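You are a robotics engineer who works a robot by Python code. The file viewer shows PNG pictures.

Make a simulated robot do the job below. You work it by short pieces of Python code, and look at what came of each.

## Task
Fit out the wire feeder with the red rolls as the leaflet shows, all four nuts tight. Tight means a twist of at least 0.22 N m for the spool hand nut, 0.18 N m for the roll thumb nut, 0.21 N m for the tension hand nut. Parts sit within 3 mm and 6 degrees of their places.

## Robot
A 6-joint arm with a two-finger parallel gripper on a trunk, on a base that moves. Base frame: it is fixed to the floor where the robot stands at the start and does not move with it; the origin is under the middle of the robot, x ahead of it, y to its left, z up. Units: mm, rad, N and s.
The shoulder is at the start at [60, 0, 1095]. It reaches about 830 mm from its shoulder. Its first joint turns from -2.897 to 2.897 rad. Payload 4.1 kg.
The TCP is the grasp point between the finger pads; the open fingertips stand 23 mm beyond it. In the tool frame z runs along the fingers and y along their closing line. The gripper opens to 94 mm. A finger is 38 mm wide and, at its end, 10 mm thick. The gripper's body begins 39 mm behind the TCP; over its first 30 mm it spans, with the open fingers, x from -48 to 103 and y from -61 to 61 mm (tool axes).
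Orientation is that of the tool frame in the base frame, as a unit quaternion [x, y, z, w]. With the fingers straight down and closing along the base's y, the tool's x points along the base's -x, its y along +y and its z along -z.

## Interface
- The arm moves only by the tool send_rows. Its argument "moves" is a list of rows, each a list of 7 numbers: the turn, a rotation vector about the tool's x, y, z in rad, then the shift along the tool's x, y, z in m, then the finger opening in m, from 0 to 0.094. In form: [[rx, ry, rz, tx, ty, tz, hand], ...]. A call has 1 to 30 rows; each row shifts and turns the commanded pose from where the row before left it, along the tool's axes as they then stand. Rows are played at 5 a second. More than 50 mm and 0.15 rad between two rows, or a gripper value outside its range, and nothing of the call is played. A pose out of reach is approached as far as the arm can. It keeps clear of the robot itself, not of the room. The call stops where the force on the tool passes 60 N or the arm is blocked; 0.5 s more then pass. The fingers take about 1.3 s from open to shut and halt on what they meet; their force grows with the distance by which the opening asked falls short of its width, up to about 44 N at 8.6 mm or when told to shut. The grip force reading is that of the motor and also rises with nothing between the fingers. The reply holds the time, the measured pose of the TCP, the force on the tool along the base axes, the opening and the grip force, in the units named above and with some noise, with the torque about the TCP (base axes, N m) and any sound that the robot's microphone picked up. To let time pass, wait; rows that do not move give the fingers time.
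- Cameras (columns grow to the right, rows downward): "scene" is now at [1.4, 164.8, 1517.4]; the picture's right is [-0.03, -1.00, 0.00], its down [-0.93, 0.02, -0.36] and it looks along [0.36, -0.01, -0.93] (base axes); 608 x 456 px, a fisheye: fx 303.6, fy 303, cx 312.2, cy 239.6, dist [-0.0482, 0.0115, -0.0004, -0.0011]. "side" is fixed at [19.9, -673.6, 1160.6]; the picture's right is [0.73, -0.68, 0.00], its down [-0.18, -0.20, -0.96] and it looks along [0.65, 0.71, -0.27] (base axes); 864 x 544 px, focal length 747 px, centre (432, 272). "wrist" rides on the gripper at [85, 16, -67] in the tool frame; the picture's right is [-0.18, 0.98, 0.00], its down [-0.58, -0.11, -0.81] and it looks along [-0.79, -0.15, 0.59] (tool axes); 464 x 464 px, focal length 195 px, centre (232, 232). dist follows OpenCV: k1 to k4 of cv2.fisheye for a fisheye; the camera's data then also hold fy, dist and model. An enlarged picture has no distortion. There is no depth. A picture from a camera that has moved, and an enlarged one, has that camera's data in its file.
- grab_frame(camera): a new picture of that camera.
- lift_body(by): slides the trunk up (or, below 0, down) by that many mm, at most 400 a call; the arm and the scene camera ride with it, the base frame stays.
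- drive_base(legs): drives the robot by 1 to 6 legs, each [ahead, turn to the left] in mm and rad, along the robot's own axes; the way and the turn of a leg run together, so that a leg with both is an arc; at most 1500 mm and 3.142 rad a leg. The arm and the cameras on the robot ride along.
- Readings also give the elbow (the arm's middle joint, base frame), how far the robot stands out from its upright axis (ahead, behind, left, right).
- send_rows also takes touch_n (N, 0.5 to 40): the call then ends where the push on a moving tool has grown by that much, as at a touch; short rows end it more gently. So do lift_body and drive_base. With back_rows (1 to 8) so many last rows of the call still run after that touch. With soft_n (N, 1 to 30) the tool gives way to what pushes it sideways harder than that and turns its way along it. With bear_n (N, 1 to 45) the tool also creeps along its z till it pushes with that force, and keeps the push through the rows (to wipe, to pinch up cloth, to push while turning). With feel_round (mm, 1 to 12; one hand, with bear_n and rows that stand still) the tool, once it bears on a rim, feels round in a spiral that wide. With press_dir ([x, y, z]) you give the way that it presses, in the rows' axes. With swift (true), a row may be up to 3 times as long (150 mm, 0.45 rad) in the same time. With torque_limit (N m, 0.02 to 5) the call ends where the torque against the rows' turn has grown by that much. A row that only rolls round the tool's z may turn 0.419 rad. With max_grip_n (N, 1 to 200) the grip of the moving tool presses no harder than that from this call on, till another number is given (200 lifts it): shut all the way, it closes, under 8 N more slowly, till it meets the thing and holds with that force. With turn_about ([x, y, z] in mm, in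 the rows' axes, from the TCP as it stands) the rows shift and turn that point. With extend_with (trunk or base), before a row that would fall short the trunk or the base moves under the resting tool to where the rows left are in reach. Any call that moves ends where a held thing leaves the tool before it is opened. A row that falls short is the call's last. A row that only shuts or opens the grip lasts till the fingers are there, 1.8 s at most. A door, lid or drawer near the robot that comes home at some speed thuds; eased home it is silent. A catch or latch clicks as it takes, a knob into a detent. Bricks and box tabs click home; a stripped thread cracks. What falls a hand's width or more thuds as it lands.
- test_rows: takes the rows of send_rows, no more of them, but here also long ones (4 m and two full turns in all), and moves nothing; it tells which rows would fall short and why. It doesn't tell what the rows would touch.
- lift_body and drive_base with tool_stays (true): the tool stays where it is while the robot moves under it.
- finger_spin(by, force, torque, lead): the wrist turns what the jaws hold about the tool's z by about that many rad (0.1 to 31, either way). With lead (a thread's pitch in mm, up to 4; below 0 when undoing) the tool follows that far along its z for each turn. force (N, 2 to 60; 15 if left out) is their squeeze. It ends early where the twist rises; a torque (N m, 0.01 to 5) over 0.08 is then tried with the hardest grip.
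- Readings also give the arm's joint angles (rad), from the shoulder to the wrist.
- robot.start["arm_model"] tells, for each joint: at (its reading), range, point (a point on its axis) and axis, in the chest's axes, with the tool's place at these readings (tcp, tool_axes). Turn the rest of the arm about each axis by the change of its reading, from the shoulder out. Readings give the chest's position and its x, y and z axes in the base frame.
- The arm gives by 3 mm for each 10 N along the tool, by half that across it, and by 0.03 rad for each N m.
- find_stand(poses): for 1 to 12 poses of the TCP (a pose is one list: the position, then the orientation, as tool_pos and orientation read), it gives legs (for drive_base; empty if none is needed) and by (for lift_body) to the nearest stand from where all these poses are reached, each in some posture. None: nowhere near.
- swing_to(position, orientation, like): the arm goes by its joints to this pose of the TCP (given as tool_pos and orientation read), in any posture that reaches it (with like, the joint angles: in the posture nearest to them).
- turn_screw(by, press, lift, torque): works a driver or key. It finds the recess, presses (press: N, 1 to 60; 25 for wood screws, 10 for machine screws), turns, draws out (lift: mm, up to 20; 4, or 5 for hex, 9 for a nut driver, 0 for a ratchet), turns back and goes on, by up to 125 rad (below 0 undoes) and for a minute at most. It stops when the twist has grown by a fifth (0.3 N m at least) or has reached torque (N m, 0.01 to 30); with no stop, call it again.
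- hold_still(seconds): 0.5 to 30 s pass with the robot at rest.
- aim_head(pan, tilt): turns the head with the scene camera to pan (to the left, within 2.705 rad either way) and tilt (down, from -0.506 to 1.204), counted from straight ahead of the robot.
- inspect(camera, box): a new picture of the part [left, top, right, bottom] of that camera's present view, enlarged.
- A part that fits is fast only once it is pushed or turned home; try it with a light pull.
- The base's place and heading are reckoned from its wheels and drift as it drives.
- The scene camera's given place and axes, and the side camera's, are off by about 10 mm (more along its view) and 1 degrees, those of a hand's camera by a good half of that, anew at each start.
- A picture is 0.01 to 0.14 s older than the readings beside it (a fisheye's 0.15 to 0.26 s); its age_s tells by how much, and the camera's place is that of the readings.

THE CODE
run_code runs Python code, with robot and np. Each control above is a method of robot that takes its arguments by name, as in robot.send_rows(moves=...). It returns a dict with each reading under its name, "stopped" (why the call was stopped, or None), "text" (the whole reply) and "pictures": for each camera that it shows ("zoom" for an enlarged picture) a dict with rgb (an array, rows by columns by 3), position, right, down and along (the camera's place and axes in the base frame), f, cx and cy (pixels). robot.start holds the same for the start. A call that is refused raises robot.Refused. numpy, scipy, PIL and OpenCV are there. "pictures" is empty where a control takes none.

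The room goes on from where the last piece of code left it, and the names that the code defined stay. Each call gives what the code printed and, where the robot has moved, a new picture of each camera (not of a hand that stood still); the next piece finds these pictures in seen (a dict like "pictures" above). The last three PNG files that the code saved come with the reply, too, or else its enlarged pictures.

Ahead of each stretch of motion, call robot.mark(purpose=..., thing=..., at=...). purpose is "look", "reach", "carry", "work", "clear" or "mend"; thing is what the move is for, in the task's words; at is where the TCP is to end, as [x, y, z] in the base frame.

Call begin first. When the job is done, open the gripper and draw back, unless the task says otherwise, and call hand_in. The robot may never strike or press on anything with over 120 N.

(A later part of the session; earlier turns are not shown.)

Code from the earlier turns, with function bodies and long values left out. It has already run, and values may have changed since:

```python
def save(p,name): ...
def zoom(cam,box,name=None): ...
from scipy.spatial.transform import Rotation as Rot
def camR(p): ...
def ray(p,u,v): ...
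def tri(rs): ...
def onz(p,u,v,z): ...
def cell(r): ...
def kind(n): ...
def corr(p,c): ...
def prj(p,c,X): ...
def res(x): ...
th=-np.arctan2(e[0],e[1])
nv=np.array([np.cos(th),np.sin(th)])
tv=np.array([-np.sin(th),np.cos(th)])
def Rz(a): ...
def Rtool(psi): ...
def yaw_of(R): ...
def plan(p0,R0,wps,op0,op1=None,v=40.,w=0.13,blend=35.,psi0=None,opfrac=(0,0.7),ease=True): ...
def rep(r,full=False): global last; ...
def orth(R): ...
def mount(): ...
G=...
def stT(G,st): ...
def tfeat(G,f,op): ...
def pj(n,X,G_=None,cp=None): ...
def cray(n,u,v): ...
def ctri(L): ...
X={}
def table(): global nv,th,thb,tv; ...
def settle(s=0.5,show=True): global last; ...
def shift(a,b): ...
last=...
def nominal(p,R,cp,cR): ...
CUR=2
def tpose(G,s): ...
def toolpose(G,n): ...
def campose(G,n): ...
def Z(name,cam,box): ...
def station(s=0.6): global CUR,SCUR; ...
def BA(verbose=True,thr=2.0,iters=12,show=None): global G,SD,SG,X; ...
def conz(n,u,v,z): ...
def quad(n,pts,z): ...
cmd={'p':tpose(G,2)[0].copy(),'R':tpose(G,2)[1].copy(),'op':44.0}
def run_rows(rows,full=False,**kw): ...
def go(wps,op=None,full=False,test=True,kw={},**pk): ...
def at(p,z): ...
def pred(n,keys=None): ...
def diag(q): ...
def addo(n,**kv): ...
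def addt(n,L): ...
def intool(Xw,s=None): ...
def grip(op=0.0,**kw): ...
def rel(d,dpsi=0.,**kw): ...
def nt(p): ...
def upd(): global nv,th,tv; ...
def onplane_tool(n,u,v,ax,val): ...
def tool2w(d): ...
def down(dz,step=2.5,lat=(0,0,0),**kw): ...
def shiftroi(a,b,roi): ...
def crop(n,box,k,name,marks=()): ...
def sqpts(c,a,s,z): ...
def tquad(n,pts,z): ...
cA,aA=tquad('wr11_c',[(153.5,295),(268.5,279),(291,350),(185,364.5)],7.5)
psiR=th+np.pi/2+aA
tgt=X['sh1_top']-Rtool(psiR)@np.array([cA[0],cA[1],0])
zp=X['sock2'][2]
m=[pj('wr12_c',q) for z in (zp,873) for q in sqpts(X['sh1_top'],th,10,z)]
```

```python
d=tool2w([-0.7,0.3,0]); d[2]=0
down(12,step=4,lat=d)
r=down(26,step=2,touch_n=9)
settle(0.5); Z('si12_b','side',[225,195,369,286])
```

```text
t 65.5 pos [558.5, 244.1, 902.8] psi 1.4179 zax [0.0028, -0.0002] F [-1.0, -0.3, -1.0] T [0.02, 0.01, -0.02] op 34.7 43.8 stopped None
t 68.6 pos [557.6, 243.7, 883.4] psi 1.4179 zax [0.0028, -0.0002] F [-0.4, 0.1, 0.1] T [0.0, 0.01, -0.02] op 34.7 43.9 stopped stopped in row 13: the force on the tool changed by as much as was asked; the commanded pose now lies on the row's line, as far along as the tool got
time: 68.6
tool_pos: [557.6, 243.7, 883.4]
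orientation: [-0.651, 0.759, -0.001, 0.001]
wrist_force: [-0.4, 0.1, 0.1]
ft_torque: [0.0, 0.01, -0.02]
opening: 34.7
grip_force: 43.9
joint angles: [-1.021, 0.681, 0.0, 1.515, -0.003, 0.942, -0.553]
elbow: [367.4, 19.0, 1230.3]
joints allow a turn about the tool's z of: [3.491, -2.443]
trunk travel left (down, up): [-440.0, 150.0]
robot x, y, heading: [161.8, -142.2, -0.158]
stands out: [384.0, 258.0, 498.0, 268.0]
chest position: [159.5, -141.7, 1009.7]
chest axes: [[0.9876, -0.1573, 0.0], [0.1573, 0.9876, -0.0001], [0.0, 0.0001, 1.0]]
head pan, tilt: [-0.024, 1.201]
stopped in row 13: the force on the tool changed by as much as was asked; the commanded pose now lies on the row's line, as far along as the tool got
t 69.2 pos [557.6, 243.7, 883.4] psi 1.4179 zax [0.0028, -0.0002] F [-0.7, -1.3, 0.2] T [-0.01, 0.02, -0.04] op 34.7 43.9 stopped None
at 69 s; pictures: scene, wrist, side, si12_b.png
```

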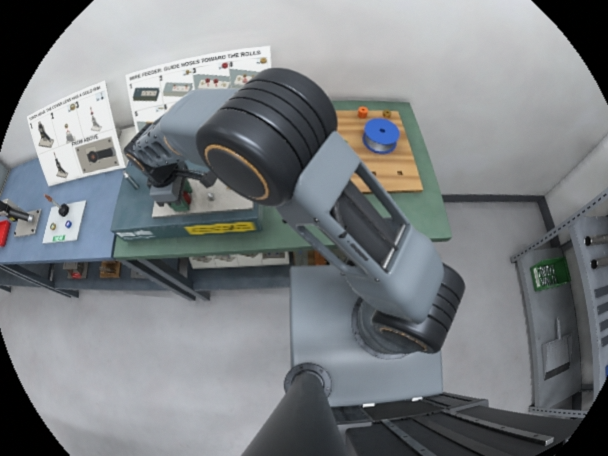

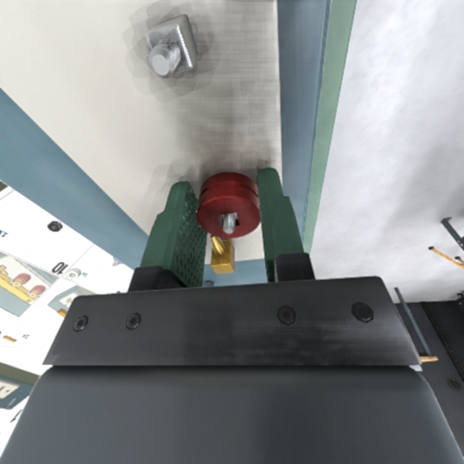

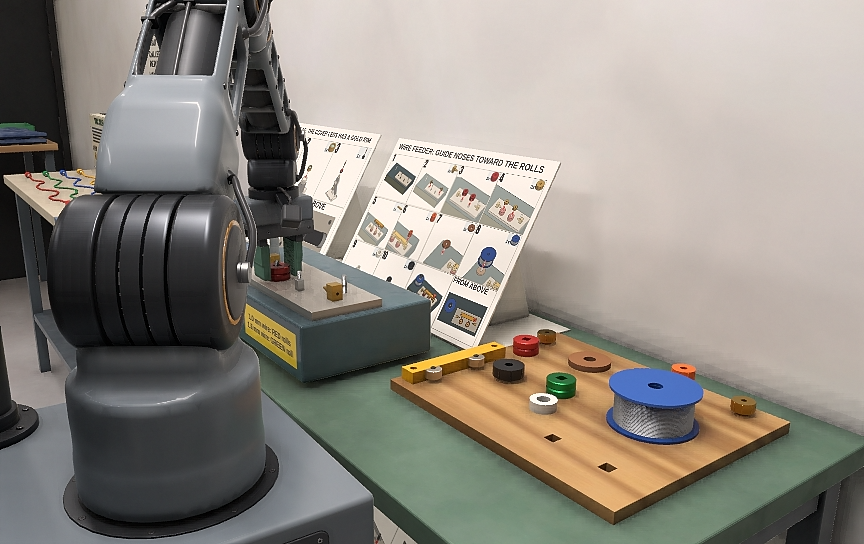

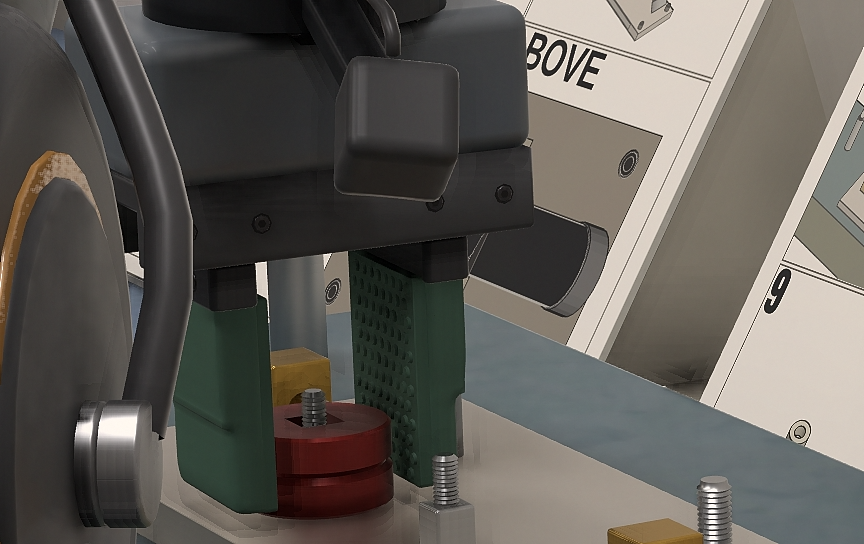

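```python
cmd['p'][2]=884.3
def W(n,t,z): return n*nv+t*tv+np.array([0,0,z],float)
def boxpts(lo,hi,st=4):
    g=[np.linspace(a,b,max(2,int((b-a)/st)+1)) for a,b in zip(lo,hi)]; Q=np.stack(np.meshgrid(*g,indexing='ij'),-1).reshape(-1,3)
    return Q[np.any((Q==np.array(lo,float))|(Q==np.array(hi,float)),1)]
def handpts(op):
    B={'body':boxpts((-26.5,-48.5,-91),(26.5,48.5,-39)),'box':boxpts((-48,-19,-88),(-26,19,-42)),'cam':boxpts((68,2,-95),(103,34,-52))}
    B['fing']=np.vstack([boxpts((-19,op/2,0),(19,op/2+11,23),2),boxpts((-19,-op/2-11,0),(19,-op/2,23),2),boxpts((-19,op/2,-39),(19,op/2+15,0)),boxpts((-19,-op/2-15,-39),(19,-op/2,0))])
    a=np.linspace(0,2*np.pi,48); B['flange']=np.array([[37*np.cos(x),37*np.sin(x),z] for x in a for z in(-91,-98,-106)])
    return B
SHO=np.array([159.4,-141.8,0])+60*np.array([0.9876,-0.1573,0])
def armpts(p,R):
    w=p-R[:,2]*177; h=at(w,0)-SHO; h/=np.linalg.norm(h); l=np.array([-h[1],h[0],0]); a=np.linspace(0,2*np.pi,48); z=R[:,2]
    J=np.array([w+43*(np.cos(x)*h+np.sin(x)*np.array([0,0,1]))+s*l for x in a for s in np.linspace(-40,40,9)])
    l2=l-z*(l@z); l2/=np.linalg.norm(l2); h2=np.cross(z,l2)
    L=p+boxpts((-40,-40,-145),(40,40,-106),6)@np.array([h2,l2,z])
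    return {'joint':J,'link':L}
def d_leaf(Q):
    n,t,z=Q@nv,Q@tv,Q[:,2]; u=np.array([870.6-714.2,1025.5-773.1]); L=np.linalg.norm(u); u/=L
    s=(n-714.2)*u[0]+(z-773.1)*u[1]; b=(n-714.2)*u[1]-(z-773.1)*u[0]
    return np.sqrt(np.maximum(97.3-t,0)**2+np.maximum(np.maximum(s-L,-s-10),0)**2+np.maximum(np.maximum(-b,b-5),0)**2)
def d_feeder(Q):
    n,t,z=Q@nv,Q@tv,Q[:,2]; return np.sqrt(np.maximum(FT-t,0)**2+np.maximum(np.maximum(FN[0]-n,n-FN[1]),0)**2+np.maximum(z-846,0)**2)
print('feeder corners',nt(conz('sc2_f2',566.5,49,845.8)),nt(conz('sc2_f2',562,473,845.8)),nt(conz('sc10_l',247,447,845.8)))
FT=132; FN=(468,668)
def clear(p,R,op):
    B={k:p+v@R.T for k,v in handpts(op).items()}; B.update(armpts(p,R)); return {k:min(d_leaf(v).min(),d_feeder(v).min()) for k,v in B.items()}
def check(rows,p=None,R=None):
    p=cmd['p'].copy() if p is None else p.copy(); R=cmd['R'] if R is None else R; best={}
    for i,r in enumerate(rows):
        for f in (0.5,1):
            q=p+R@np.array(r[3:6])*1000*f; Rq=R@Rot.from_rotvec(np.array(r[:3])*f).as_matrix()
            for k,v in clear(q,Rq,r[6]*1000).items():
                if k not in best or v<best[k][0]: best[k]=(round(float(v),1),i)
        p,R=q,Rq
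    print(len(rows),best)
b=nt(X['redB']); pb=W(b[0],b[1]-4,802.5)
wps=[(at(cmd['p'],940),cmd['psi']),(W(640,90,935),0.45),(W(750,33,880),th),(at(pb,845),th),(pb,th)]
rows=plan(cmd['p'],cmd['R'],wps,42,53,psi0=cmd['psi'],v=40,blend=25,opfrac=(0.2,0.7)); check(rows); print(robot.test_rows(moves=rows)['text'])
print('nutA upright, closing along n',clear(at(X['nutA'],801),Rtool(th+np.pi/2),36)); print('closing along t',clear(at(X['nutA'],801),Rtool(th),36))
```

```text
feeder corners [669.81 135.3  845.8 ] [474.84 136.24 845.8 ] [668.23 134.19 845.8 ]
17 {'body': (8.1, 16), 'box': (37.6, 16), 'cam': (57.9, 16), 'fing': (15.1, 16), 'flange': (22.5, 16), 'joint': (31.3, 16), 'link': (6.9, 16)}
every row is in reach
nutA upright, closing along n {'body': np.float64(14.571472925593156), 'box': np.float64(7.342942125778876), 'cam': np.float64(109.07147292559318), 'fing': np.float64(30.639801152985214), 'flange': np.float64(7.148231074646891), 'joint': np.float64(0.0), 'link': np.float64(0.0)}
closing along t {'body': np.float64(0.0), 'box': np.float64(50.65581425695546), 'cam': np.float64(12.532331688802776), 'fing': np.float64(34.12091180442592), 'flange': np.float64(7.082252237086922), 'joint': np.float64(0.0), 'link': np.float64(0.0)}
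at 69 s; pictures: scene, wrist, side
```

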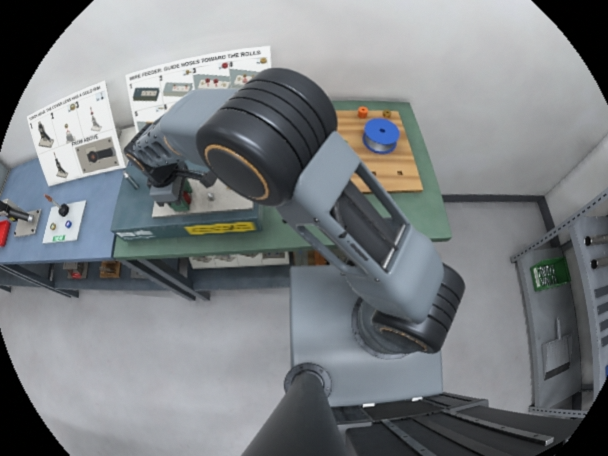

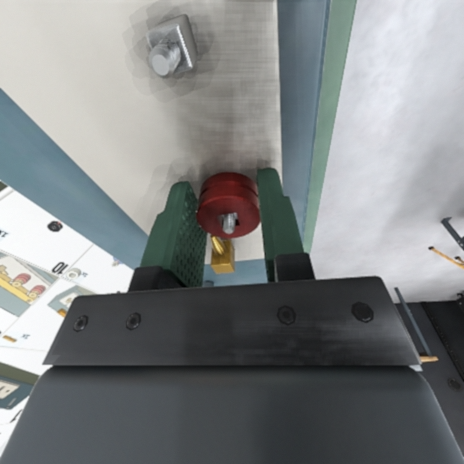

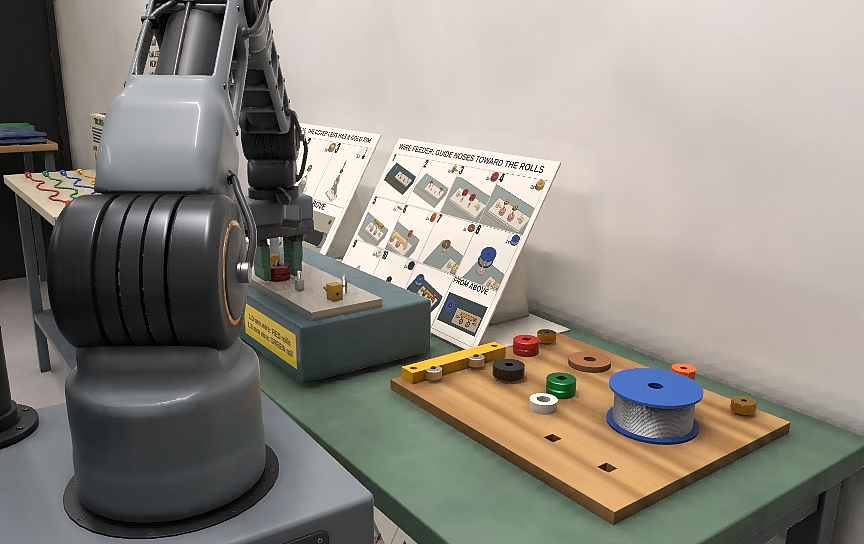

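```python
robot.mark(purpose='clear',thing='first red roll',at=list(at(cmd['p'],940)))
grip(42)
robot.mark(purpose='reach',thing='second red roll',at=list(pb))
go([(at(cmd['p'],940),cmd['psi']),(W(640,90,935),0.45),(W(752,35,875),th),(at(pb,830),th)],op=53,v=36,blend=25,opfrac=(0.2,0.7))
station()
Z('wr13_a','wrist',[150,110,320,280]); pred('wr13_a'); Z('sc13_l','scene',[240,50,350,190]); Z('si13_a','side',[430,170,640,380]); pred('si13_a')
```

```text
t 70.0 pos [557.6, 243.9, 883.3] psi 1.4179 zax [0.0028, -0.0002] F [0.4, 0.0, -0.1] T [-0.02, 0.0, 0.0] op 41.9 0.0 stopped None
t 73.8 pos [768.4, -53.6, 830.6] psi -0.1181 zax [0.0001, 0.002] F [-0.7, 0.3, -0.2] T [-0.04, -0.01, 0.0] op 52.9 0.2 stopped None
t 74.4 pos [768.2, -53.4, 830.7] psi -0.1181 zax [0.0001, 0.002] F [0.1, -0.7, 0.8] T [0.02, 0.02, 0.02] op 52.9 0.1 stopped None
station 13 [768.99 -53.94 831.45] psi -0.1178 [-0.0007  0.0015] chest [159.5, -141.8, 1009.8]
wr13_a redB (237.0,198.2); nutA (302.0,312.4); brown (14.5,305.7); bd_BL (365.0,343.8)
si13_a pl_BR (35.8,332.8); arm_h1 (117.5,513.2); arm_h2 (327.1,455.2); redB (410.1,437.7); nutA (462.5,420.2); orange (817.2,512.7); black (364.4,503.9); green (501.0,538.6); brown (573.8,489.6); bd_FL (57.4,542.7); bd_BL (489.9,421.0); lf_BR (273.3,462.7); lf_BRc (265.7,465.9); ('rs', 1, -2) (441.5,311.4); ('rs', 1, -1) (416.7,303.0); ('rs', 1, 1) (359.1,283.4); ('rs', 1, 2) (336.5,275.7); ('fs', 1, -1) (466.7,336.9); ('fs', -1, -1) (495.1,330.2); ('pc', 1, -1) (428.8,436.7); ('pc', 1, 1) (357.4,407.1); ('pc', -1, -1) (481.0,422.4); ('pc', -1, 1) (409.0,393.9); ('led',) (486.0,257.3)
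at 74 s; pictures: scene, wrist, side, wr13_a.png, sc13_l.png, si13_a.png
```

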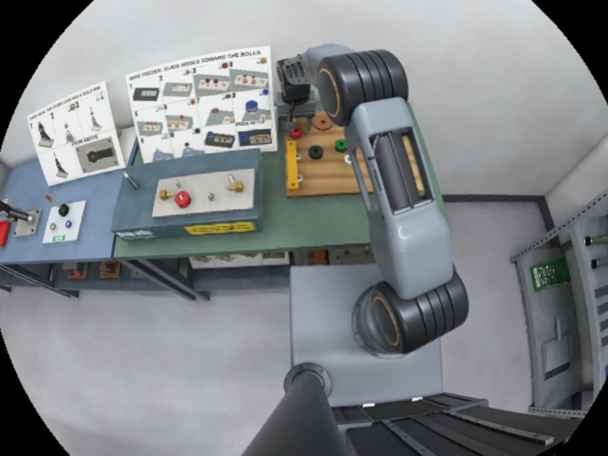

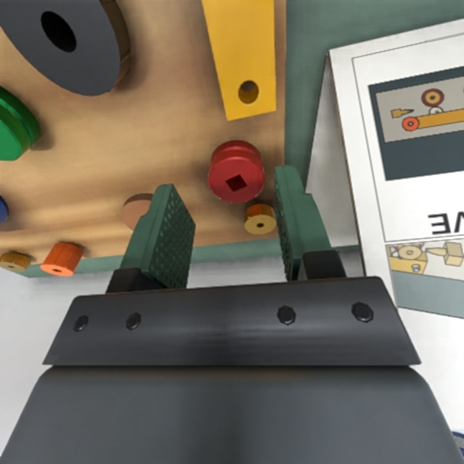

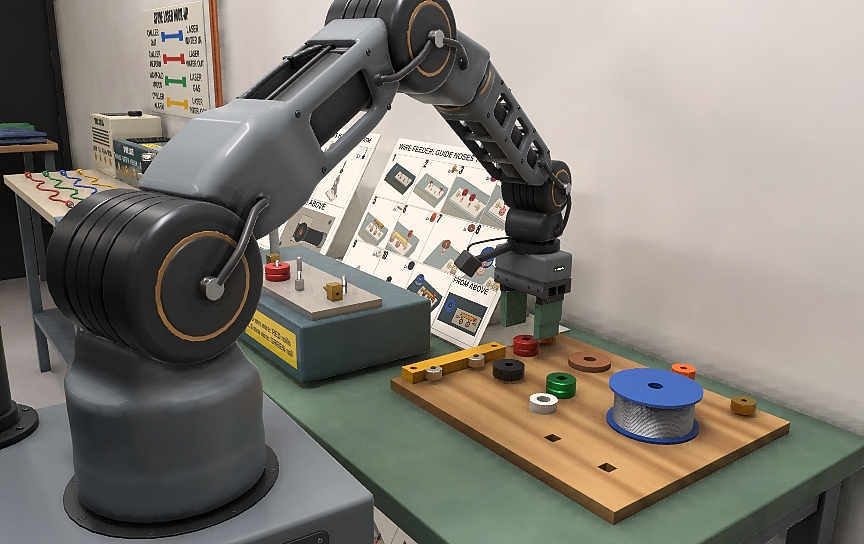

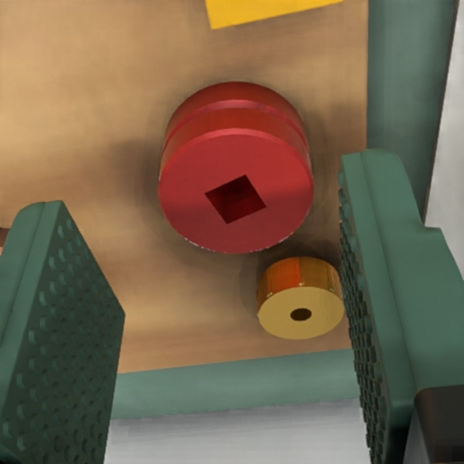

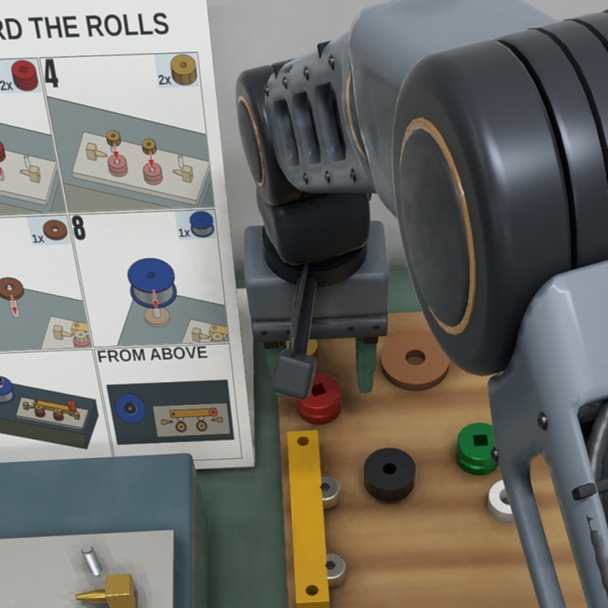

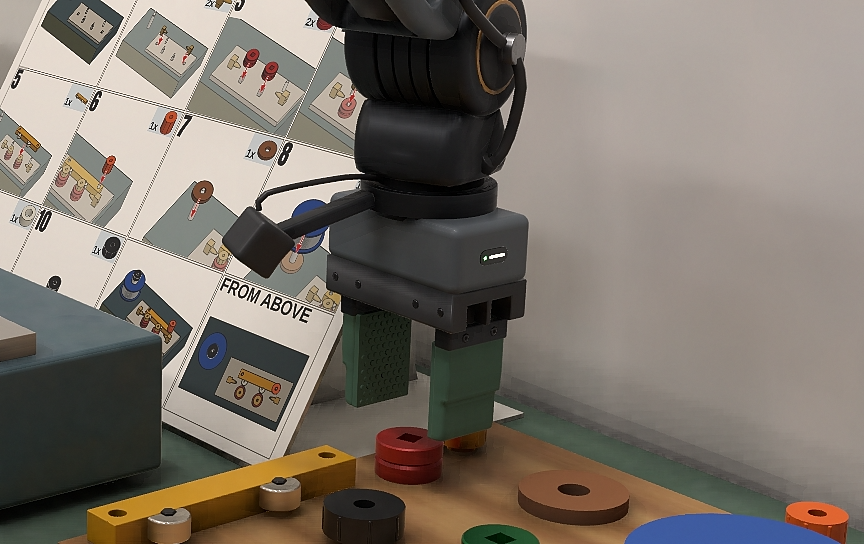

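```python
addo('wr13_a',redB=diag([(204.5,193),(245,174),(267,207),(226.5,224)]),nutA=(301,314.5))
addt('si13_a',[(('rs',1,-2),440.5,312),(('rs',1,-1),416,303.5),(('rs',1,1),358,284),(('rs',1,2),335.5,276.5),(('led',),485.5,258)])
BA(show=['T13']); upd(); q=intool(X['redB']); print('redB in tool',q,'nutA',nt(X['nutA']))
quad('wr13_a',[(204.5,193),(245,174),(267,207),(226.5,224)],X['redB'][2])
d=tool2w([q[0],q[1]-3.2,0]); d[2]=0
rel(d+[0,0,-(q[2]-7.7)],v=14)
grip(0)
station()
Z('wr14_c','wrist',[190,165,270,245])
```

```text
it 4 rms 0.6209437693661191 231
T13 [-0.1625, 0.3203, -0.3305, -0.0001, 0.0001, 0.0001] +- [0.3711, 0.3218, 0.3001, 0.0011, 0.0011, 0.0012]
cam in tool [ 80.5   18.32 -60.73]
('spin_top', 'sc_f1') [0.1, 1.3] 2.1
('spin_top', 'sc2_f1') [-0.4, -1.2] 2.0
('pl_BR', 'sc_f2') [0.8, 1.1] 2.0
('g1', 'sc_b2') [-0.8, 1.2] 2.2
('g2', 'wr2_a') [1.3, 0.4] 2.0
('bd_FL', 'sc_b1') [2.1, -0.2] 3.3
th -0.1217 tool [768.83 -53.62 831.12] psi -0.1177 zax [-0.0008  0.0014] cmd [768.45 -52.9  830.  ] -0.1216
redB in tool [ 0.4249  4.5296 36.9227] nutA [819.62  56.26 790.26]
wr13_a centre [768.92 -48.96 794.2 ] sides [10.48 10.74 10.84 10.6 ] ang [0.21  0.218 0.197 0.183] mean 0.201975
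t 75.6 pos [766.7, -52.1, 801.5] psi -0.1181 zax [0.0001, 0.002] F [0.8, 0.7, -0.7] T [-0.01, 0.0, 0.0] op 52.9 0.0 stopped None
t 77.0 pos [766.8, -51.9, 801.9] psi -0.1181 zax [0.0001, 0.002] F [-0.3, -0.2, 0.9] T [0.0, 0.01, 0.03] op 35.0 44.1 stopped None
t 77.6 pos [766.8, -51.9, 801.9] psi -0.1181 zax [0.0001, 0.002] F [0.3, -0.3, 0.1] T [-0.01, 0.01, 0.02] op 35.0 43.9 stopped None
station 14 [768.08 -52.29 802.14] psi -0.1178 [0.0003 0.0015] chest [159.5, -141.8, 1009.8]
at 78 s; pictures: scene, wrist, side, wr14_c.png
```

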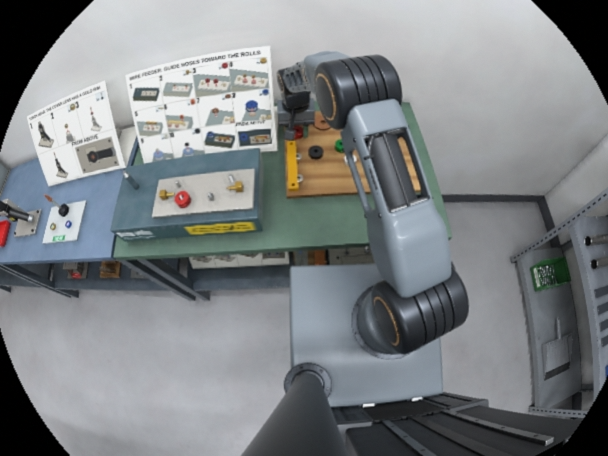

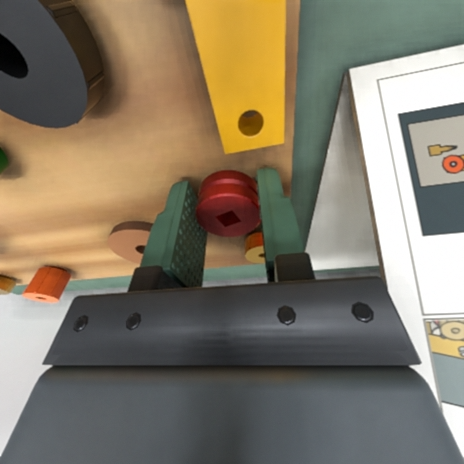

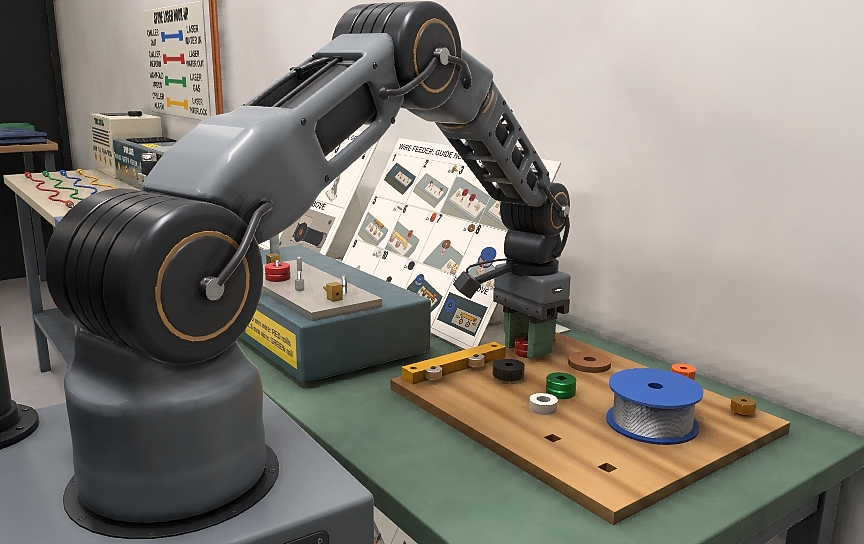

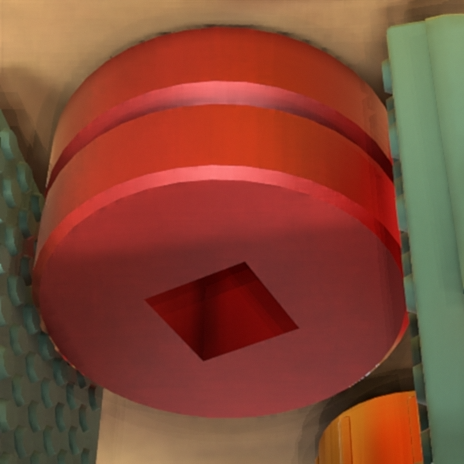

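```python
for z in (7.4,7.8,8.2): cB,aB=tquad('wr14_c',[(143.5,299),(246,261),(299.5,328),(205,361)],z)
cB,aB=tquad('wr14_c',[(143.5,299),(246,261),(299.5,328),(205,361)],7.8)
psiR=th+np.pi/2+aB; tgt=X['sh2_top']-Rtool(psiR)@np.array([cB[0],cB[1],0])
wps=[(at(cmd['p'],835),cmd['psi']),(W(735,34,880),th),(W(625,100,945),0.5),(at(tgt,945),psiR),(at(tgt,916),psiR)]
rows=plan(cmd['p'],cmd['R'],wps,36,36,psi0=cmd['psi'],v=36,blend=25); check(rows)
robot.mark(purpose='carry',thing='second red roll',at=list(at(tgt,884.5)))
go(wps,v=36,blend=25)
station()
Z('wr15_b','wrist',[60,0,360,300]); pred('wr15_b'); Z('wr15_c','wrist',[185,150,275,240]); pred('wr15_c'); Z('si15_a','side',[240,205,384,296]); pred('si15_a')
```

```text
wr14_c tool centre [1.39 0.25 7.4 ] sides [10.74 10.57 10.47 10.74] ang [-0.307 -0.305 -0.322 -0.33 ] mean -0.3163
wr14_c tool centre [0.92 0.14 7.8 ] sides [10.8  10.64 10.54 10.8 ] ang [-0.307 -0.305 -0.322 -0.33 ] mean -0.3163
wr14_c tool centre [0.46 0.04 8.2 ] sides [10.87 10.7  10.6  10.86] ang [-0.307 -0.305 -0.322 -0.33 ] mean -0.3163
wr14_c tool centre [0.92 0.14 7.8 ] sides [10.8  10.64 10.54 10.8 ] ang [-0.307 -0.305 -0.322 -0.33 ] mean -0.3163
15 {'body': (6.7, 0), 'box': (36.2, 0), 'cam': (57.3, 0), 'fing': (22.2, 0), 'flange': (22.2, 0), 'joint': (33.6, 0), 'link': (7.0, 0)}
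t 81.1 pos [549.2, 175.3, 915.9] psi 1.1333 zax [0.0, 0.0] F [0.2, -0.6, -1.3] T [-0.02, -0.04, 0.02] op 35.0 43.4 stopped None
t 81.7 pos [549.2, 175.1, 916.2] psi 1.1333 zax [0.0, 0.0] F [0.1, -0.1, -1.3] T [-0.03, 0.02, 0.02] op 35.0 44.2 stopped None
station 15 [550.5  175.16 916.64] psi 1.1329 [ 0.0009 -0.001 ] chest [159.5, -141.7, 1009.8]
wr15_b pin_top (271.4,400.2); sh1_top (324.3,375.9); sh2_top (261.8,292.2); stud_top (92.9,248.3); pl_FL (397.9,388.3); pl_BL (277.6,416.6); sock2 (114.7,123.8); tb_FL (451.9,374.0); spin_bot (313.4,432.4); sock1 (322.8,386.7)
wr15_c sh2_top (228.1,200.9)
si15_a spin_top (197.9,49.9); pin_top (355.8,313.1); sh1_top (223.1,332.4); sh2_top (355.3,396.1); stud_top (623.4,422.8); pl_BL (347.1,326.5); spin_bot (210.5,312.8); sock1 (203.5,381.0); ('rs', 1, -2) (537.6,59.7); ('rs', 1, -1) (457.4,63.9); ('rs', 1, 1) (258.4,74.2); ('rs', 1, 2) (175.1,78.5); ('fs', 1, 1) (201.1,132.3); ('fs', -1, 1) (190.9,114.5); ('pc', 1, -1) (447.8,370.0); ('pc', 1, 1) (283.2,381.9); ('pc', -1, -1) (421.3,330.0); ('pc', -1, 1) (261.8,341.1)
at 82 s; pictures: scene, wrist, side, wr15_b.png, wr15_c.png, si15_a.png
```

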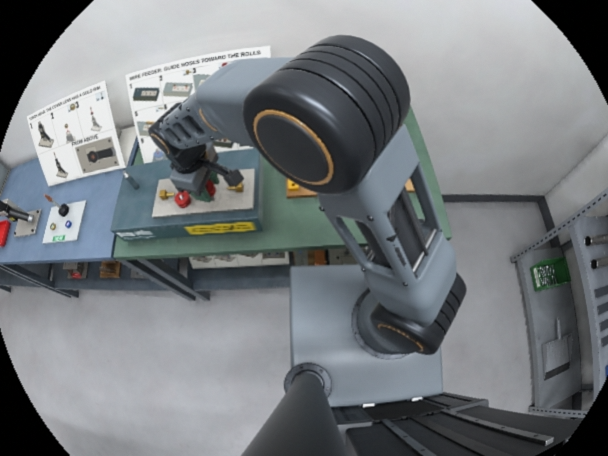

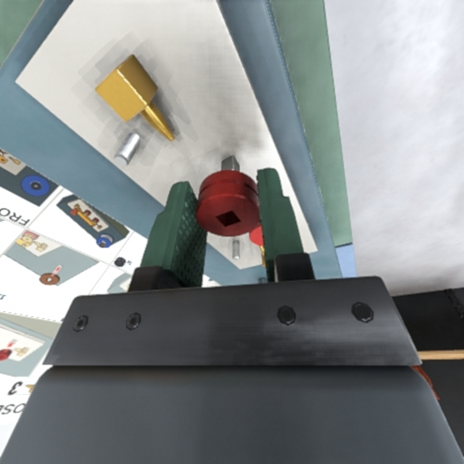

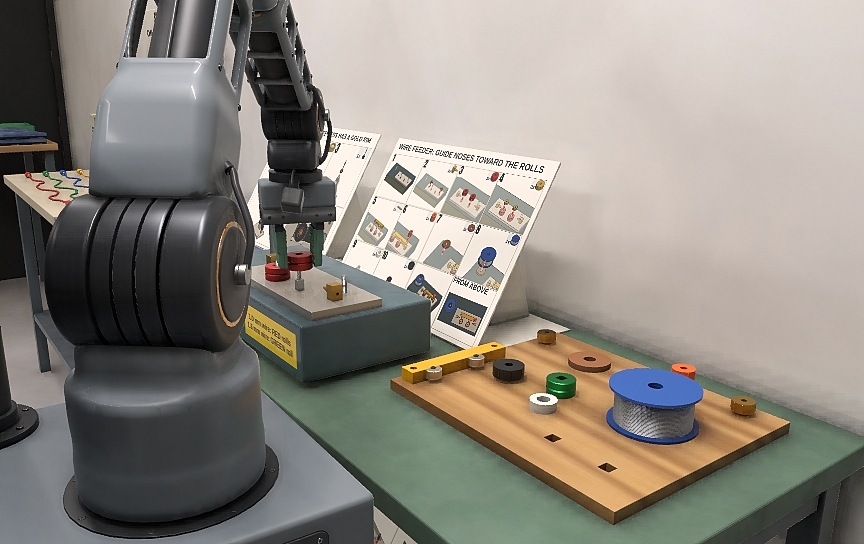

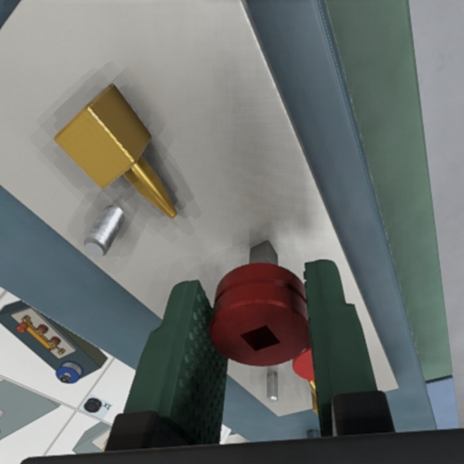

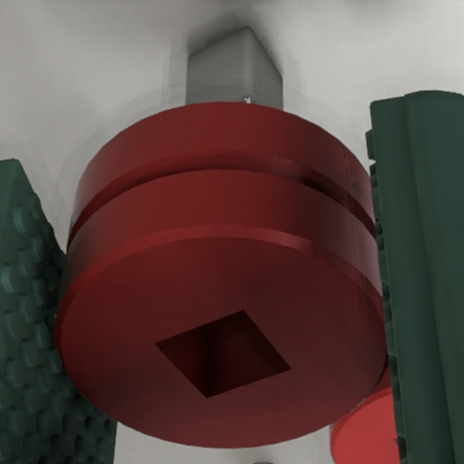

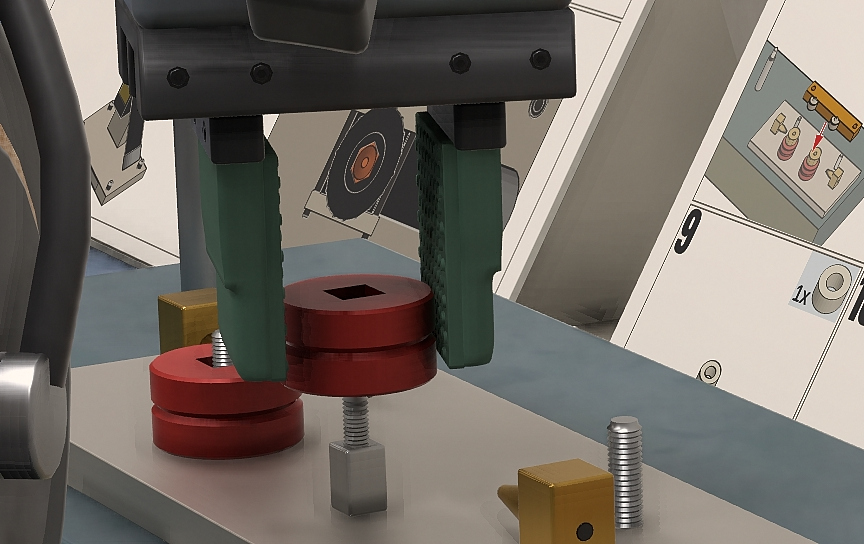

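```python
addt('si15_a',[(('rs',1,2),177.5,77),(('rs',1,1),261,73),(('rs',1,-1),460,62.5),(('rs',1,-2),540,58.5)])
addo('wr15_b',stud_top=(93.5,249.5),pl_FL=(398.5,388.5),pl_BL=(278,416.5),pin_top=(272,400))
BA(show=['T15']); upd()
print('sh2 in tool',intool(at(X['sh2_top'],873)))
pts=[(153.5,344),(245,309.5),(292,369),(207.5,398.5)]; tquad('wr15_c',pts,7.9); tquad('wr15_c',pts,8.2)
print('roll hole',intool(ctri([('wr15_c',*diag(pts)),('si15_a',*diag([(323.5,290),(365,285),(385,294.5),(341.5,299.5)]))])[0]))
m=[pj('wr15_c',q) for z in (zp,873) for q in sqpts(X['sh2_top'],th,10,z)]; crop('wr15_c',(160,10,320,130),5,'a.png',m)
```

```text
it 4 rms 0.619342090525494 239
T15 [0.2286, -0.383, 0.2452, -0.0, 0.0006, 0.0] +- [0.3314, 0.3772, 0.2609, 0.001, 0.001, 0.001]
cam in tool [ 80.52  18.32 -60.74]
('spin_top', 'sc_f1') [0.1, 1.4] 2.1
('spin_top', 'sc2_f1') [-0.4, -1.2] 2.0
('stud_top', 'sc_f2') [0.7, -1.2] 2.1
('pl_BR', 'sc_f2') [0.8, 1.1] 2.1
('g1', 'sc_b2') [-0.8, 1.2] 2.2
('g2', 'wr2_a') [1.3, 0.4] 2.1
('bd_FL', 'sc_b1') [2.1, -0.2] 3.3
th -0.1218 tool [550.73 174.78 916.88] psi 1.1329 zax [ 0.0003 -0.001 ] cmd [550.66 175.37 916.  ] 1.1327
sh2 in tool [ 0.3334  0.5621 43.8828]
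wr15_c tool centre [0.76 0.12 7.9 ] sides [10.92 10.62 10.62 10.7 ] ang [-0.314 -0.301 -0.322 -0.33 ] mean -0.3168
wr15_c tool centre [0.42 0.04 8.2 ] sides [10.97 10.67 10.66 10.75] ang [-0.314 -0.301 -0.322 -0.33 ] mean -0.3168
roll hole [0.2584 0.0515 8.2784]
at 82 s; pictures: a.png
```

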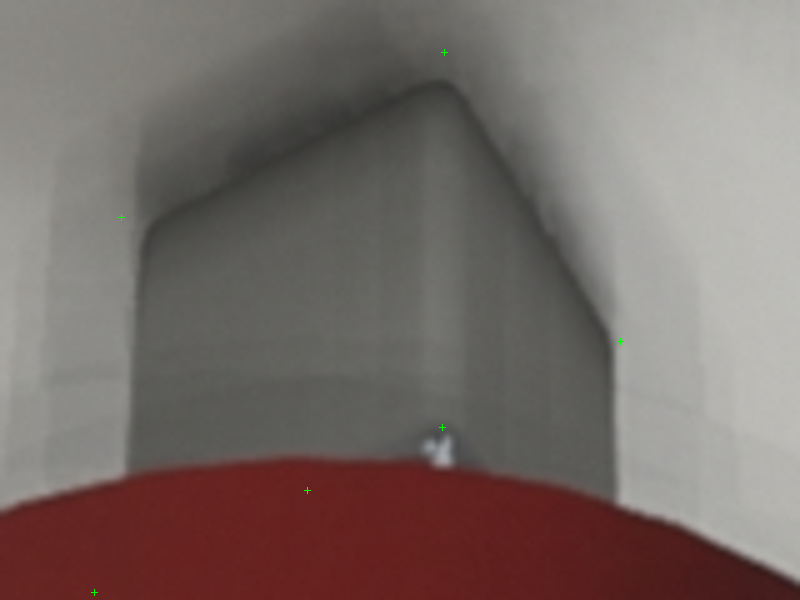

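```python
d=tool2w([0.0,0.5,0]); d[2]=0
down(12,step=4,lat=d)
r=down(26,step=2,touch_n=9)
settle(0.5); Z('si15_b','side',[240,205,384,296])
```

```text
t 82.5 pos [551.0, 175.7, 903.2] psi 1.1333 zax [0.0, 0.0] F [-0.5, 0.9, -2.0] T [-0.03, 0.0, -0.01] op 35.0 44.0 stopped None
t 85.7 pos [549.6, 175.2, 884.6] psi 1.1333 zax [0.0, 0.0] F [0.3, 1.1, 1.4] T [0.04, 0.01, -0.02] op 35.0 44.0 stopped stopped in row 13: the force on the tool changed by as much as was asked; the commanded pose now lies on the row's line, as far along as the tool got
time: 85.7
tool_pos: [549.6, 175.2, 884.6]
orientation: [-0.537, 0.844, 0.0, 0.0]
wrist_force: [0.3, 1.1, 1.4]
ft_torque: [0.04, 0.01, -0.02]
opening: 35.0
grip_force: 44.0
joint angles: [-0.937, 0.531, 0.0, 1.773, 0.0, 0.838, -0.354]
elbow: [357.5, -20.0, 1262.0]
joints allow a turn about the tool's z of: [3.316, -2.618]
trunk travel left (down, up): [-440.0, 150.0]
robot x, y, heading: [161.8, -142.2, -0.158]
stands out: [389.0, 258.0, 431.0, 268.0]
chest position: [159.4, -141.7, 1009.7]
chest axes: [[0.9875, -0.1573, 0.0], [0.1573, 0.9875, -0.0001], [0.0, 0.0001, 1.0]]
head pan, tilt: [-0.024, 1.201]
stopped in row 13: the force on the tool changed by as much as was asked; the commanded pose now lies on the row's line, as far along as the tool got
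t 86.2 pos [549.6, 175.2, 884.6] psi 1.1333 zax [0.0, 0.0] F [0.4, -0.1, 0.6] T [0.02, 0.03, 0.01] op 35.0 44.0 stopped None
at 86 s; pictures: scene, wrist, side, si15_b.png
```

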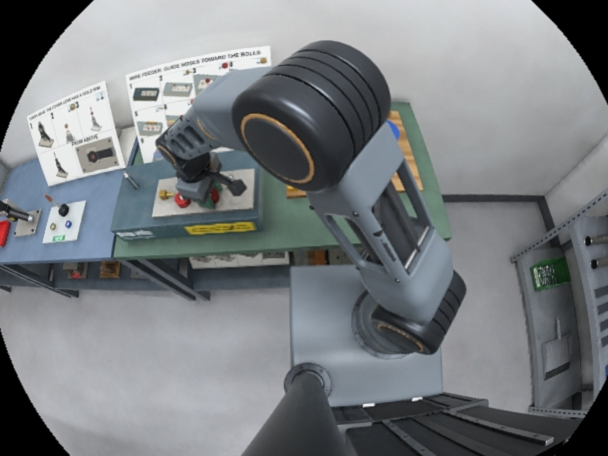

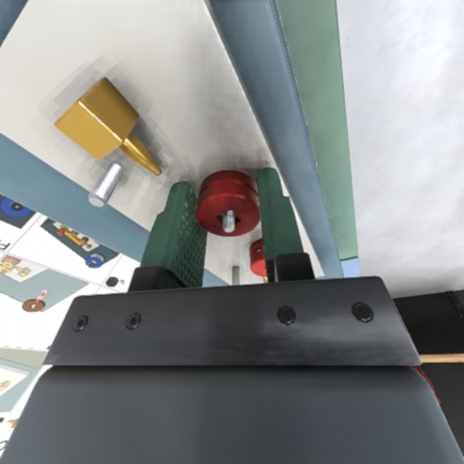

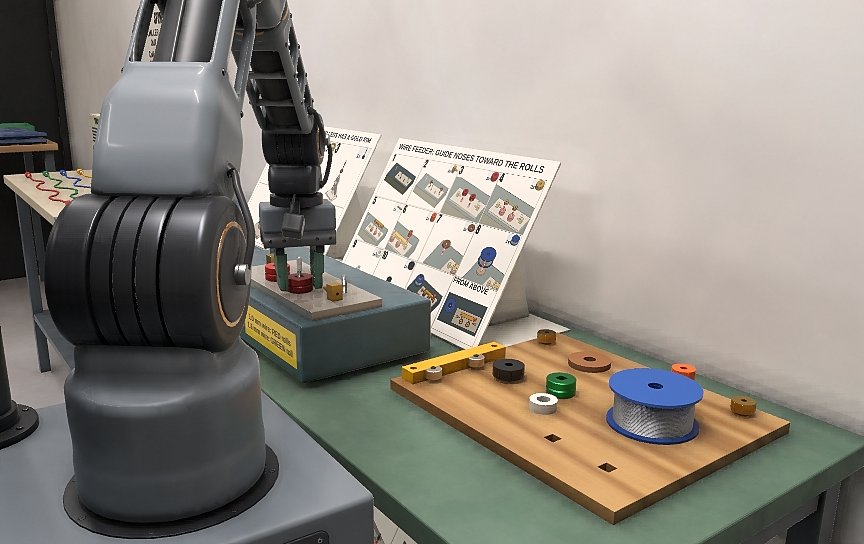

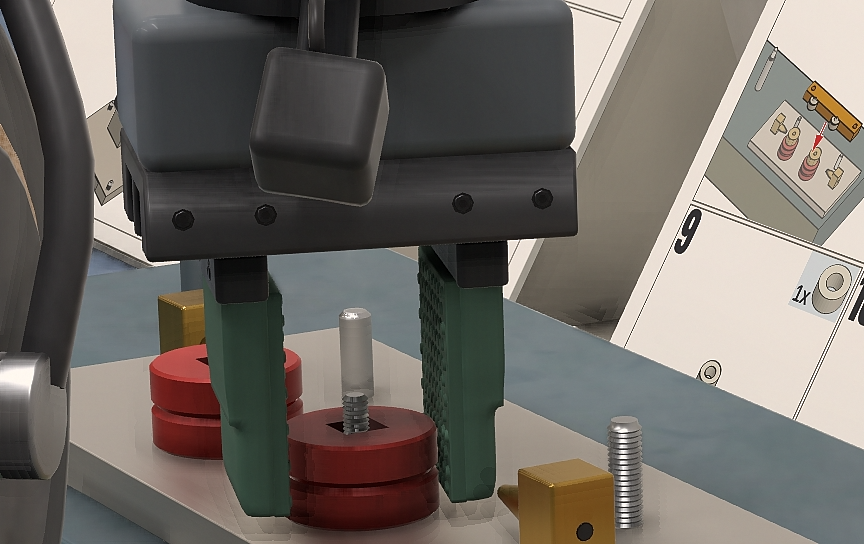

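```python
cmd['p'][2]=884.9
robot.mark(purpose='clear',thing='second red roll',at=list(at(cmd['p'],935)))
grip(42)
pn=X['nutB']; psiN=1.13
robot.mark(purpose='reach',thing='first roll thumb nut',at=list(at(pn,802)))
wps=[(at(cmd['p'],938),psiN),(W(640,40,935),psiN),(at(pn,885),psiN),(at(pn,802),psiN)]
rows=plan(cmd['p'],cmd['R'],wps,42,42,psi0=cmd['psi'],v=40,blend=35); check(rows)
go(wps,v=40,blend=35)
station()
Z('wr16_c','wrist',[185,160,275,250]); pred('wr16_c'); Z('si16_a','side',[670,300,830,430]); pred('si16_a')
```

```text
t 87.0 pos [550.3, 174.9, 885.6] psi 1.1333 zax [0.0, 0.0] F [0.4, 0.4, 0.6] T [-0.01, -0.02, 0.01] op 41.8 0.1 stopped None
20 {'body': (84.6, 0), 'box': (87.6, 0), 'cam': (97.6, 0), 'fing': (22.6, 0), 'flange': (136.6, 0), 'joint': (172.7, 10), 'link': (150.0, 10)}
t 91.5 pos [810.0, -337.8, 801.5] psi 1.1333 zax [0.0, 0.0] F [0.1, 0.0, 0.5] T [0.01, 0.0, 0.03] op 41.8 0.1 stopped None
t 92.1 pos [810.1, -337.6, 801.6] psi 1.1333 zax [0.0, 0.0] F [0.0, 0.1, 0.2] T [-0.02, -0.01, 0.0] op 41.8 0.0 stopped None
station 16 [ 809.78 -338.17  802.24] psi 1.1329 [ 0.0004 -0.0004] chest [159.5, -141.8, 1009.8]
wr16_c nutB (231.4,280.0)
si16_a nutB (406.1,420.0); orange (154.5,284.3); spool (36.9,359.3); bd_BR (601.6,511.8); ('rs', 1, -2) (627.0,232.5); ('rs', 1, -1) (572.7,239.7); ('rs', 1, 1) (437.4,257.7); ('rs', 1, 2) (380.5,265.3); ('fs', 1, 1) (341.6,296.2); ('fs', -1, 1) (291.5,268.2); ('pc', 1, -1) (517.5,475.3); ('pc', 1, 1) (384.6,496.6); ('pc', -1, -1) (421.2,418.3); ('pc', -1, 1) (292.0,437.8)
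at 92 s; pictures: scene, wrist, side, wr16_c.png, si16_a.png
```

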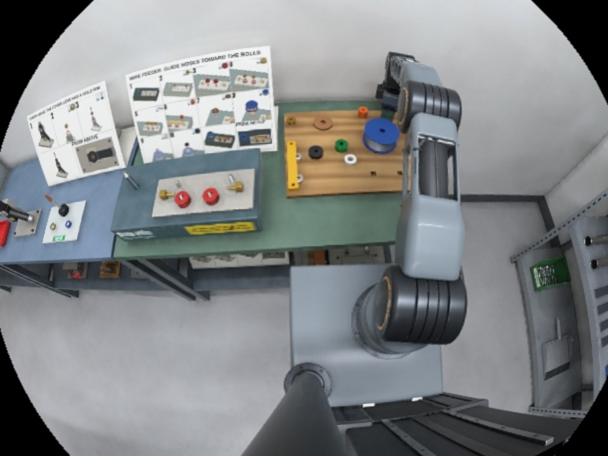

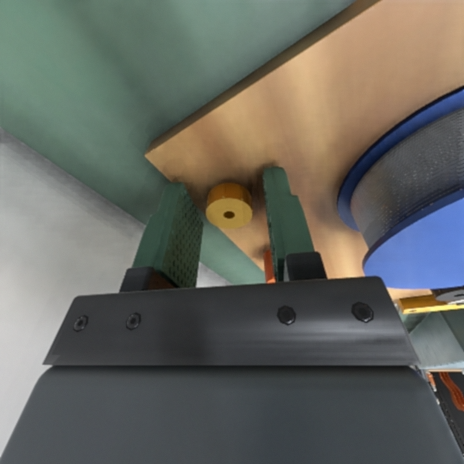

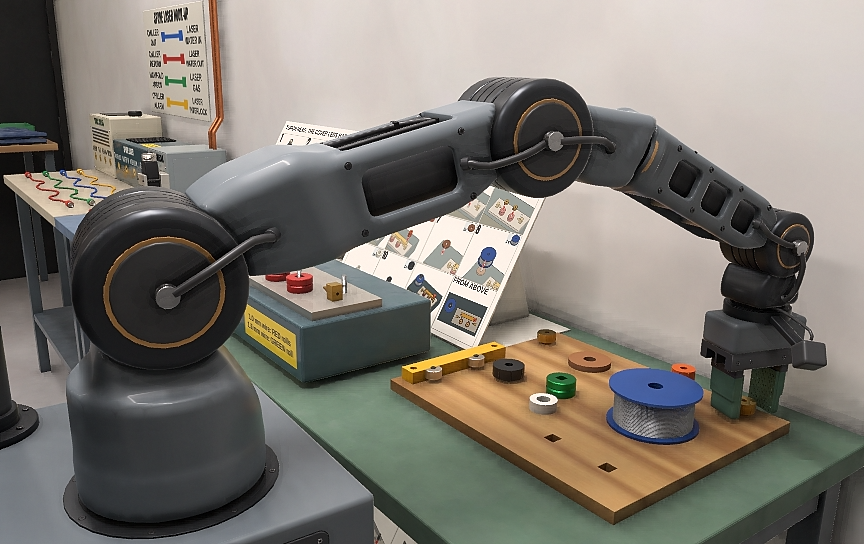

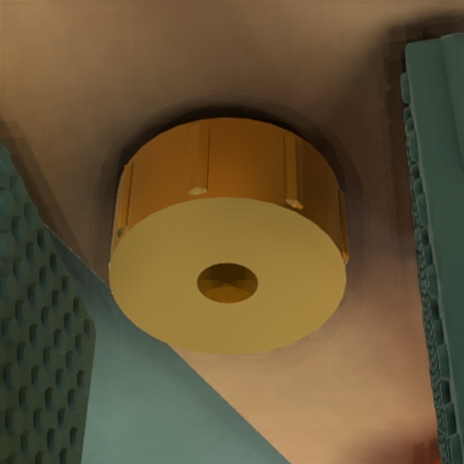

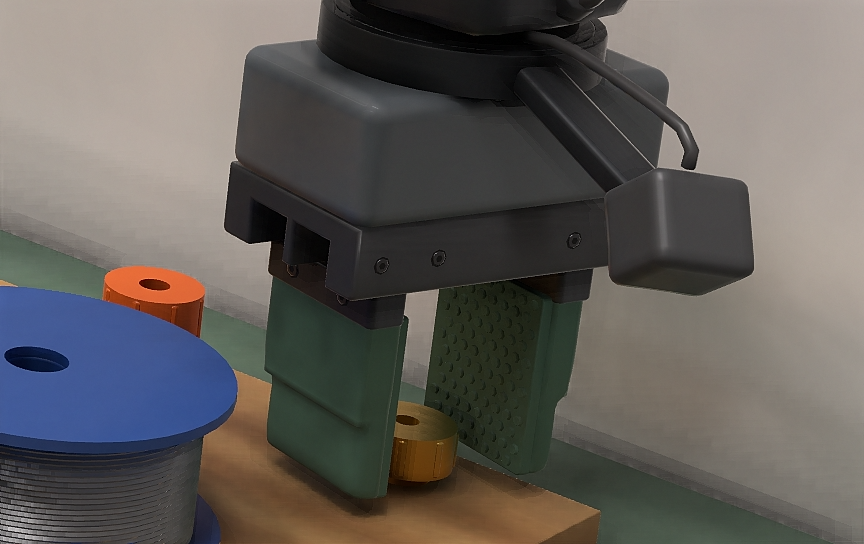

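```python
addo('wr16_c',nutB=(227.5,283.3)); addt('si16_a',[(('rs',1,2),381.5,266),(('rs',1,1),438.5,258.5),(('rs',1,-1),574,240.5)])
BA(show=['T16']); upd(); q=intool(X['nutB']); print('nutB in tool',q)
print([ (onplane_tool('wr16_c',u,v,2,q[2])-q).round(2) for u,v in [(109,276),(346,276),(228,197),(228,355),(197,283),(258,283)]])
```

```text
it 4 rms 0.6173335509766409 243
T16 [-0.4732, -0.3976, 0.1334, 0.0003, 0.0001, 0.0001] +- [0.4344, 0.3849, 0.3118, 0.0011, 0.0012, 0.0012]
cam in tool [ 80.54  18.3  -60.74]
('spin_top', 'sc_f1') [0.1, 1.4] 2.1
('spin_top', 'sc2_f1') [-0.4, -1.2] 2.0
('stud_top', 'sc_f2') [0.7, -1.2] 2.1
('pl_BR', 'sc_f2') [0.8, 1.1] 2.1
('g1', 'sc_b2') [-0.8, 1.2] 2.2
('bd_FL', 'sc_b1') [2.1, -0.2] 3.3
th -0.1215 tool [ 809.31 -338.56  802.38] psi 1.1330 zax [ 0.0003 -0.0001] cmd [ 809.2  -337.87  802.  ] 1.1300
nutB in tool [-0.7634  0.1332 12.2236]
[array([  3.64, -12.46,  -0.  ]), array([-1.2 , 12.82, -0.  ]), array([12.7 ,  2.66, -0.  ]), array([-12.68,  -2.67,  -0.  ]), array([ 0.73, -3.32, -0.  ]), array([-0.53,  3.24, -0.  ])]
at 92 s; pictures: none, as the robot has not moved
```

```python
def close_with(dt,pre):
    dt=np.array(dt,float); r=run_rows([[0,0,0,*(dt/1000).tolist(),pre/1000],[0,0,0,0,0,0,0]]); cmd['p']=cmd['p']+cmd['R']@dt; cmd['op']=0; return r
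close_with([-0.7,0,0],36)
assert 23<last['opening']<28
tgt=X['sh2_top']
robot.mark(purpose='carry',thing='first roll thumb nut',at=list(at(tgt,911)))
wps=[(at(cmd['p'],880),psiN),(W(640,40,940),psiN),(at(tgt,942),psiN),(at(tgt,917),psiN)]
go(wps,v=40,blend=30)
station()
Z('wr17_b','wrist',[60,0,360,300]); pred('wr17_b'); Z('wr17_c','wrist',[185,150,275,240]); pred('wr17_c'); Z('si17_a','side',[240,205,384,296]); pred('si17_a')
```

```text
t 93.4 pos [809.5, -338.1, 801.4] psi 1.1333 zax [0.0, 0.0] F [0.4, 0.4, -0.9] T [0.02, 0.02, 0.02] op 24.8 44.2 stopped None
t 97.7 pos [548.1, 175.6, 916.0] psi 1.1333 zax [0.0, 0.0] F [0.1, 0.0, -0.5] T [-0.03, 0.0, 0.04] op 24.8 44.3 stopped None
t 98.3 pos [548.1, 175.5, 916.1] psi 1.1333 zax [0.0, 0.0] F [-0.1, 0.2, -0.4] T [-0.02, 0.0, -0.01] op 24.8 43.6 stopped None
station 17 [549.07 175.18 916.24] psi 1.1324 [-0.0004  0.    ] chest [159.4, -141.7, 1009.8]
wr17_b pin_top (269.8,401.3); sh1_top (322.1,377.1); sh2_top (259.0,294.5); stud_top (90.1,251.6); pl_FL (396.1,389.0); pl_BL (276.4,417.3); sock2 (111.8,127.8); tb_FL (450.5,374.2); spin_bot (312.3,432.9); sock1 (321.2,387.6)
wr17_c sh2_top (218.9,208.4)
si17_a spin_top (198.0,49.8); pin_top (355.8,313.1); sh1_top (223.1,332.4); sh2_top (355.2,396.1); stud_top (623.9,422.3); pl_BL (347.1,326.4); spin_bot (210.4,312.8); sock1 (203.4,380.9); ('rs', 1, -2) (533.1,62.4); ('rs', 1, -1) (452.8,66.5); ('rs', 1, 1) (253.6,76.4); ('rs', 1, 2) (170.2,80.6); ('fs', 1, 1) (219.8,133.2); ('fs', -1, 1) (209.3,115.3); ('pc', 1, -1) (420.2,374.4); ('pc', 1, 1) (301.0,382.8); ('pc', -1, -1) (394.5,334.0); ('pc', -1, 1) (279.2,341.8)
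at 98 s; pictures: scene, wrist, side, wr17_b.png, wr17_c.png, si17_a.png
```

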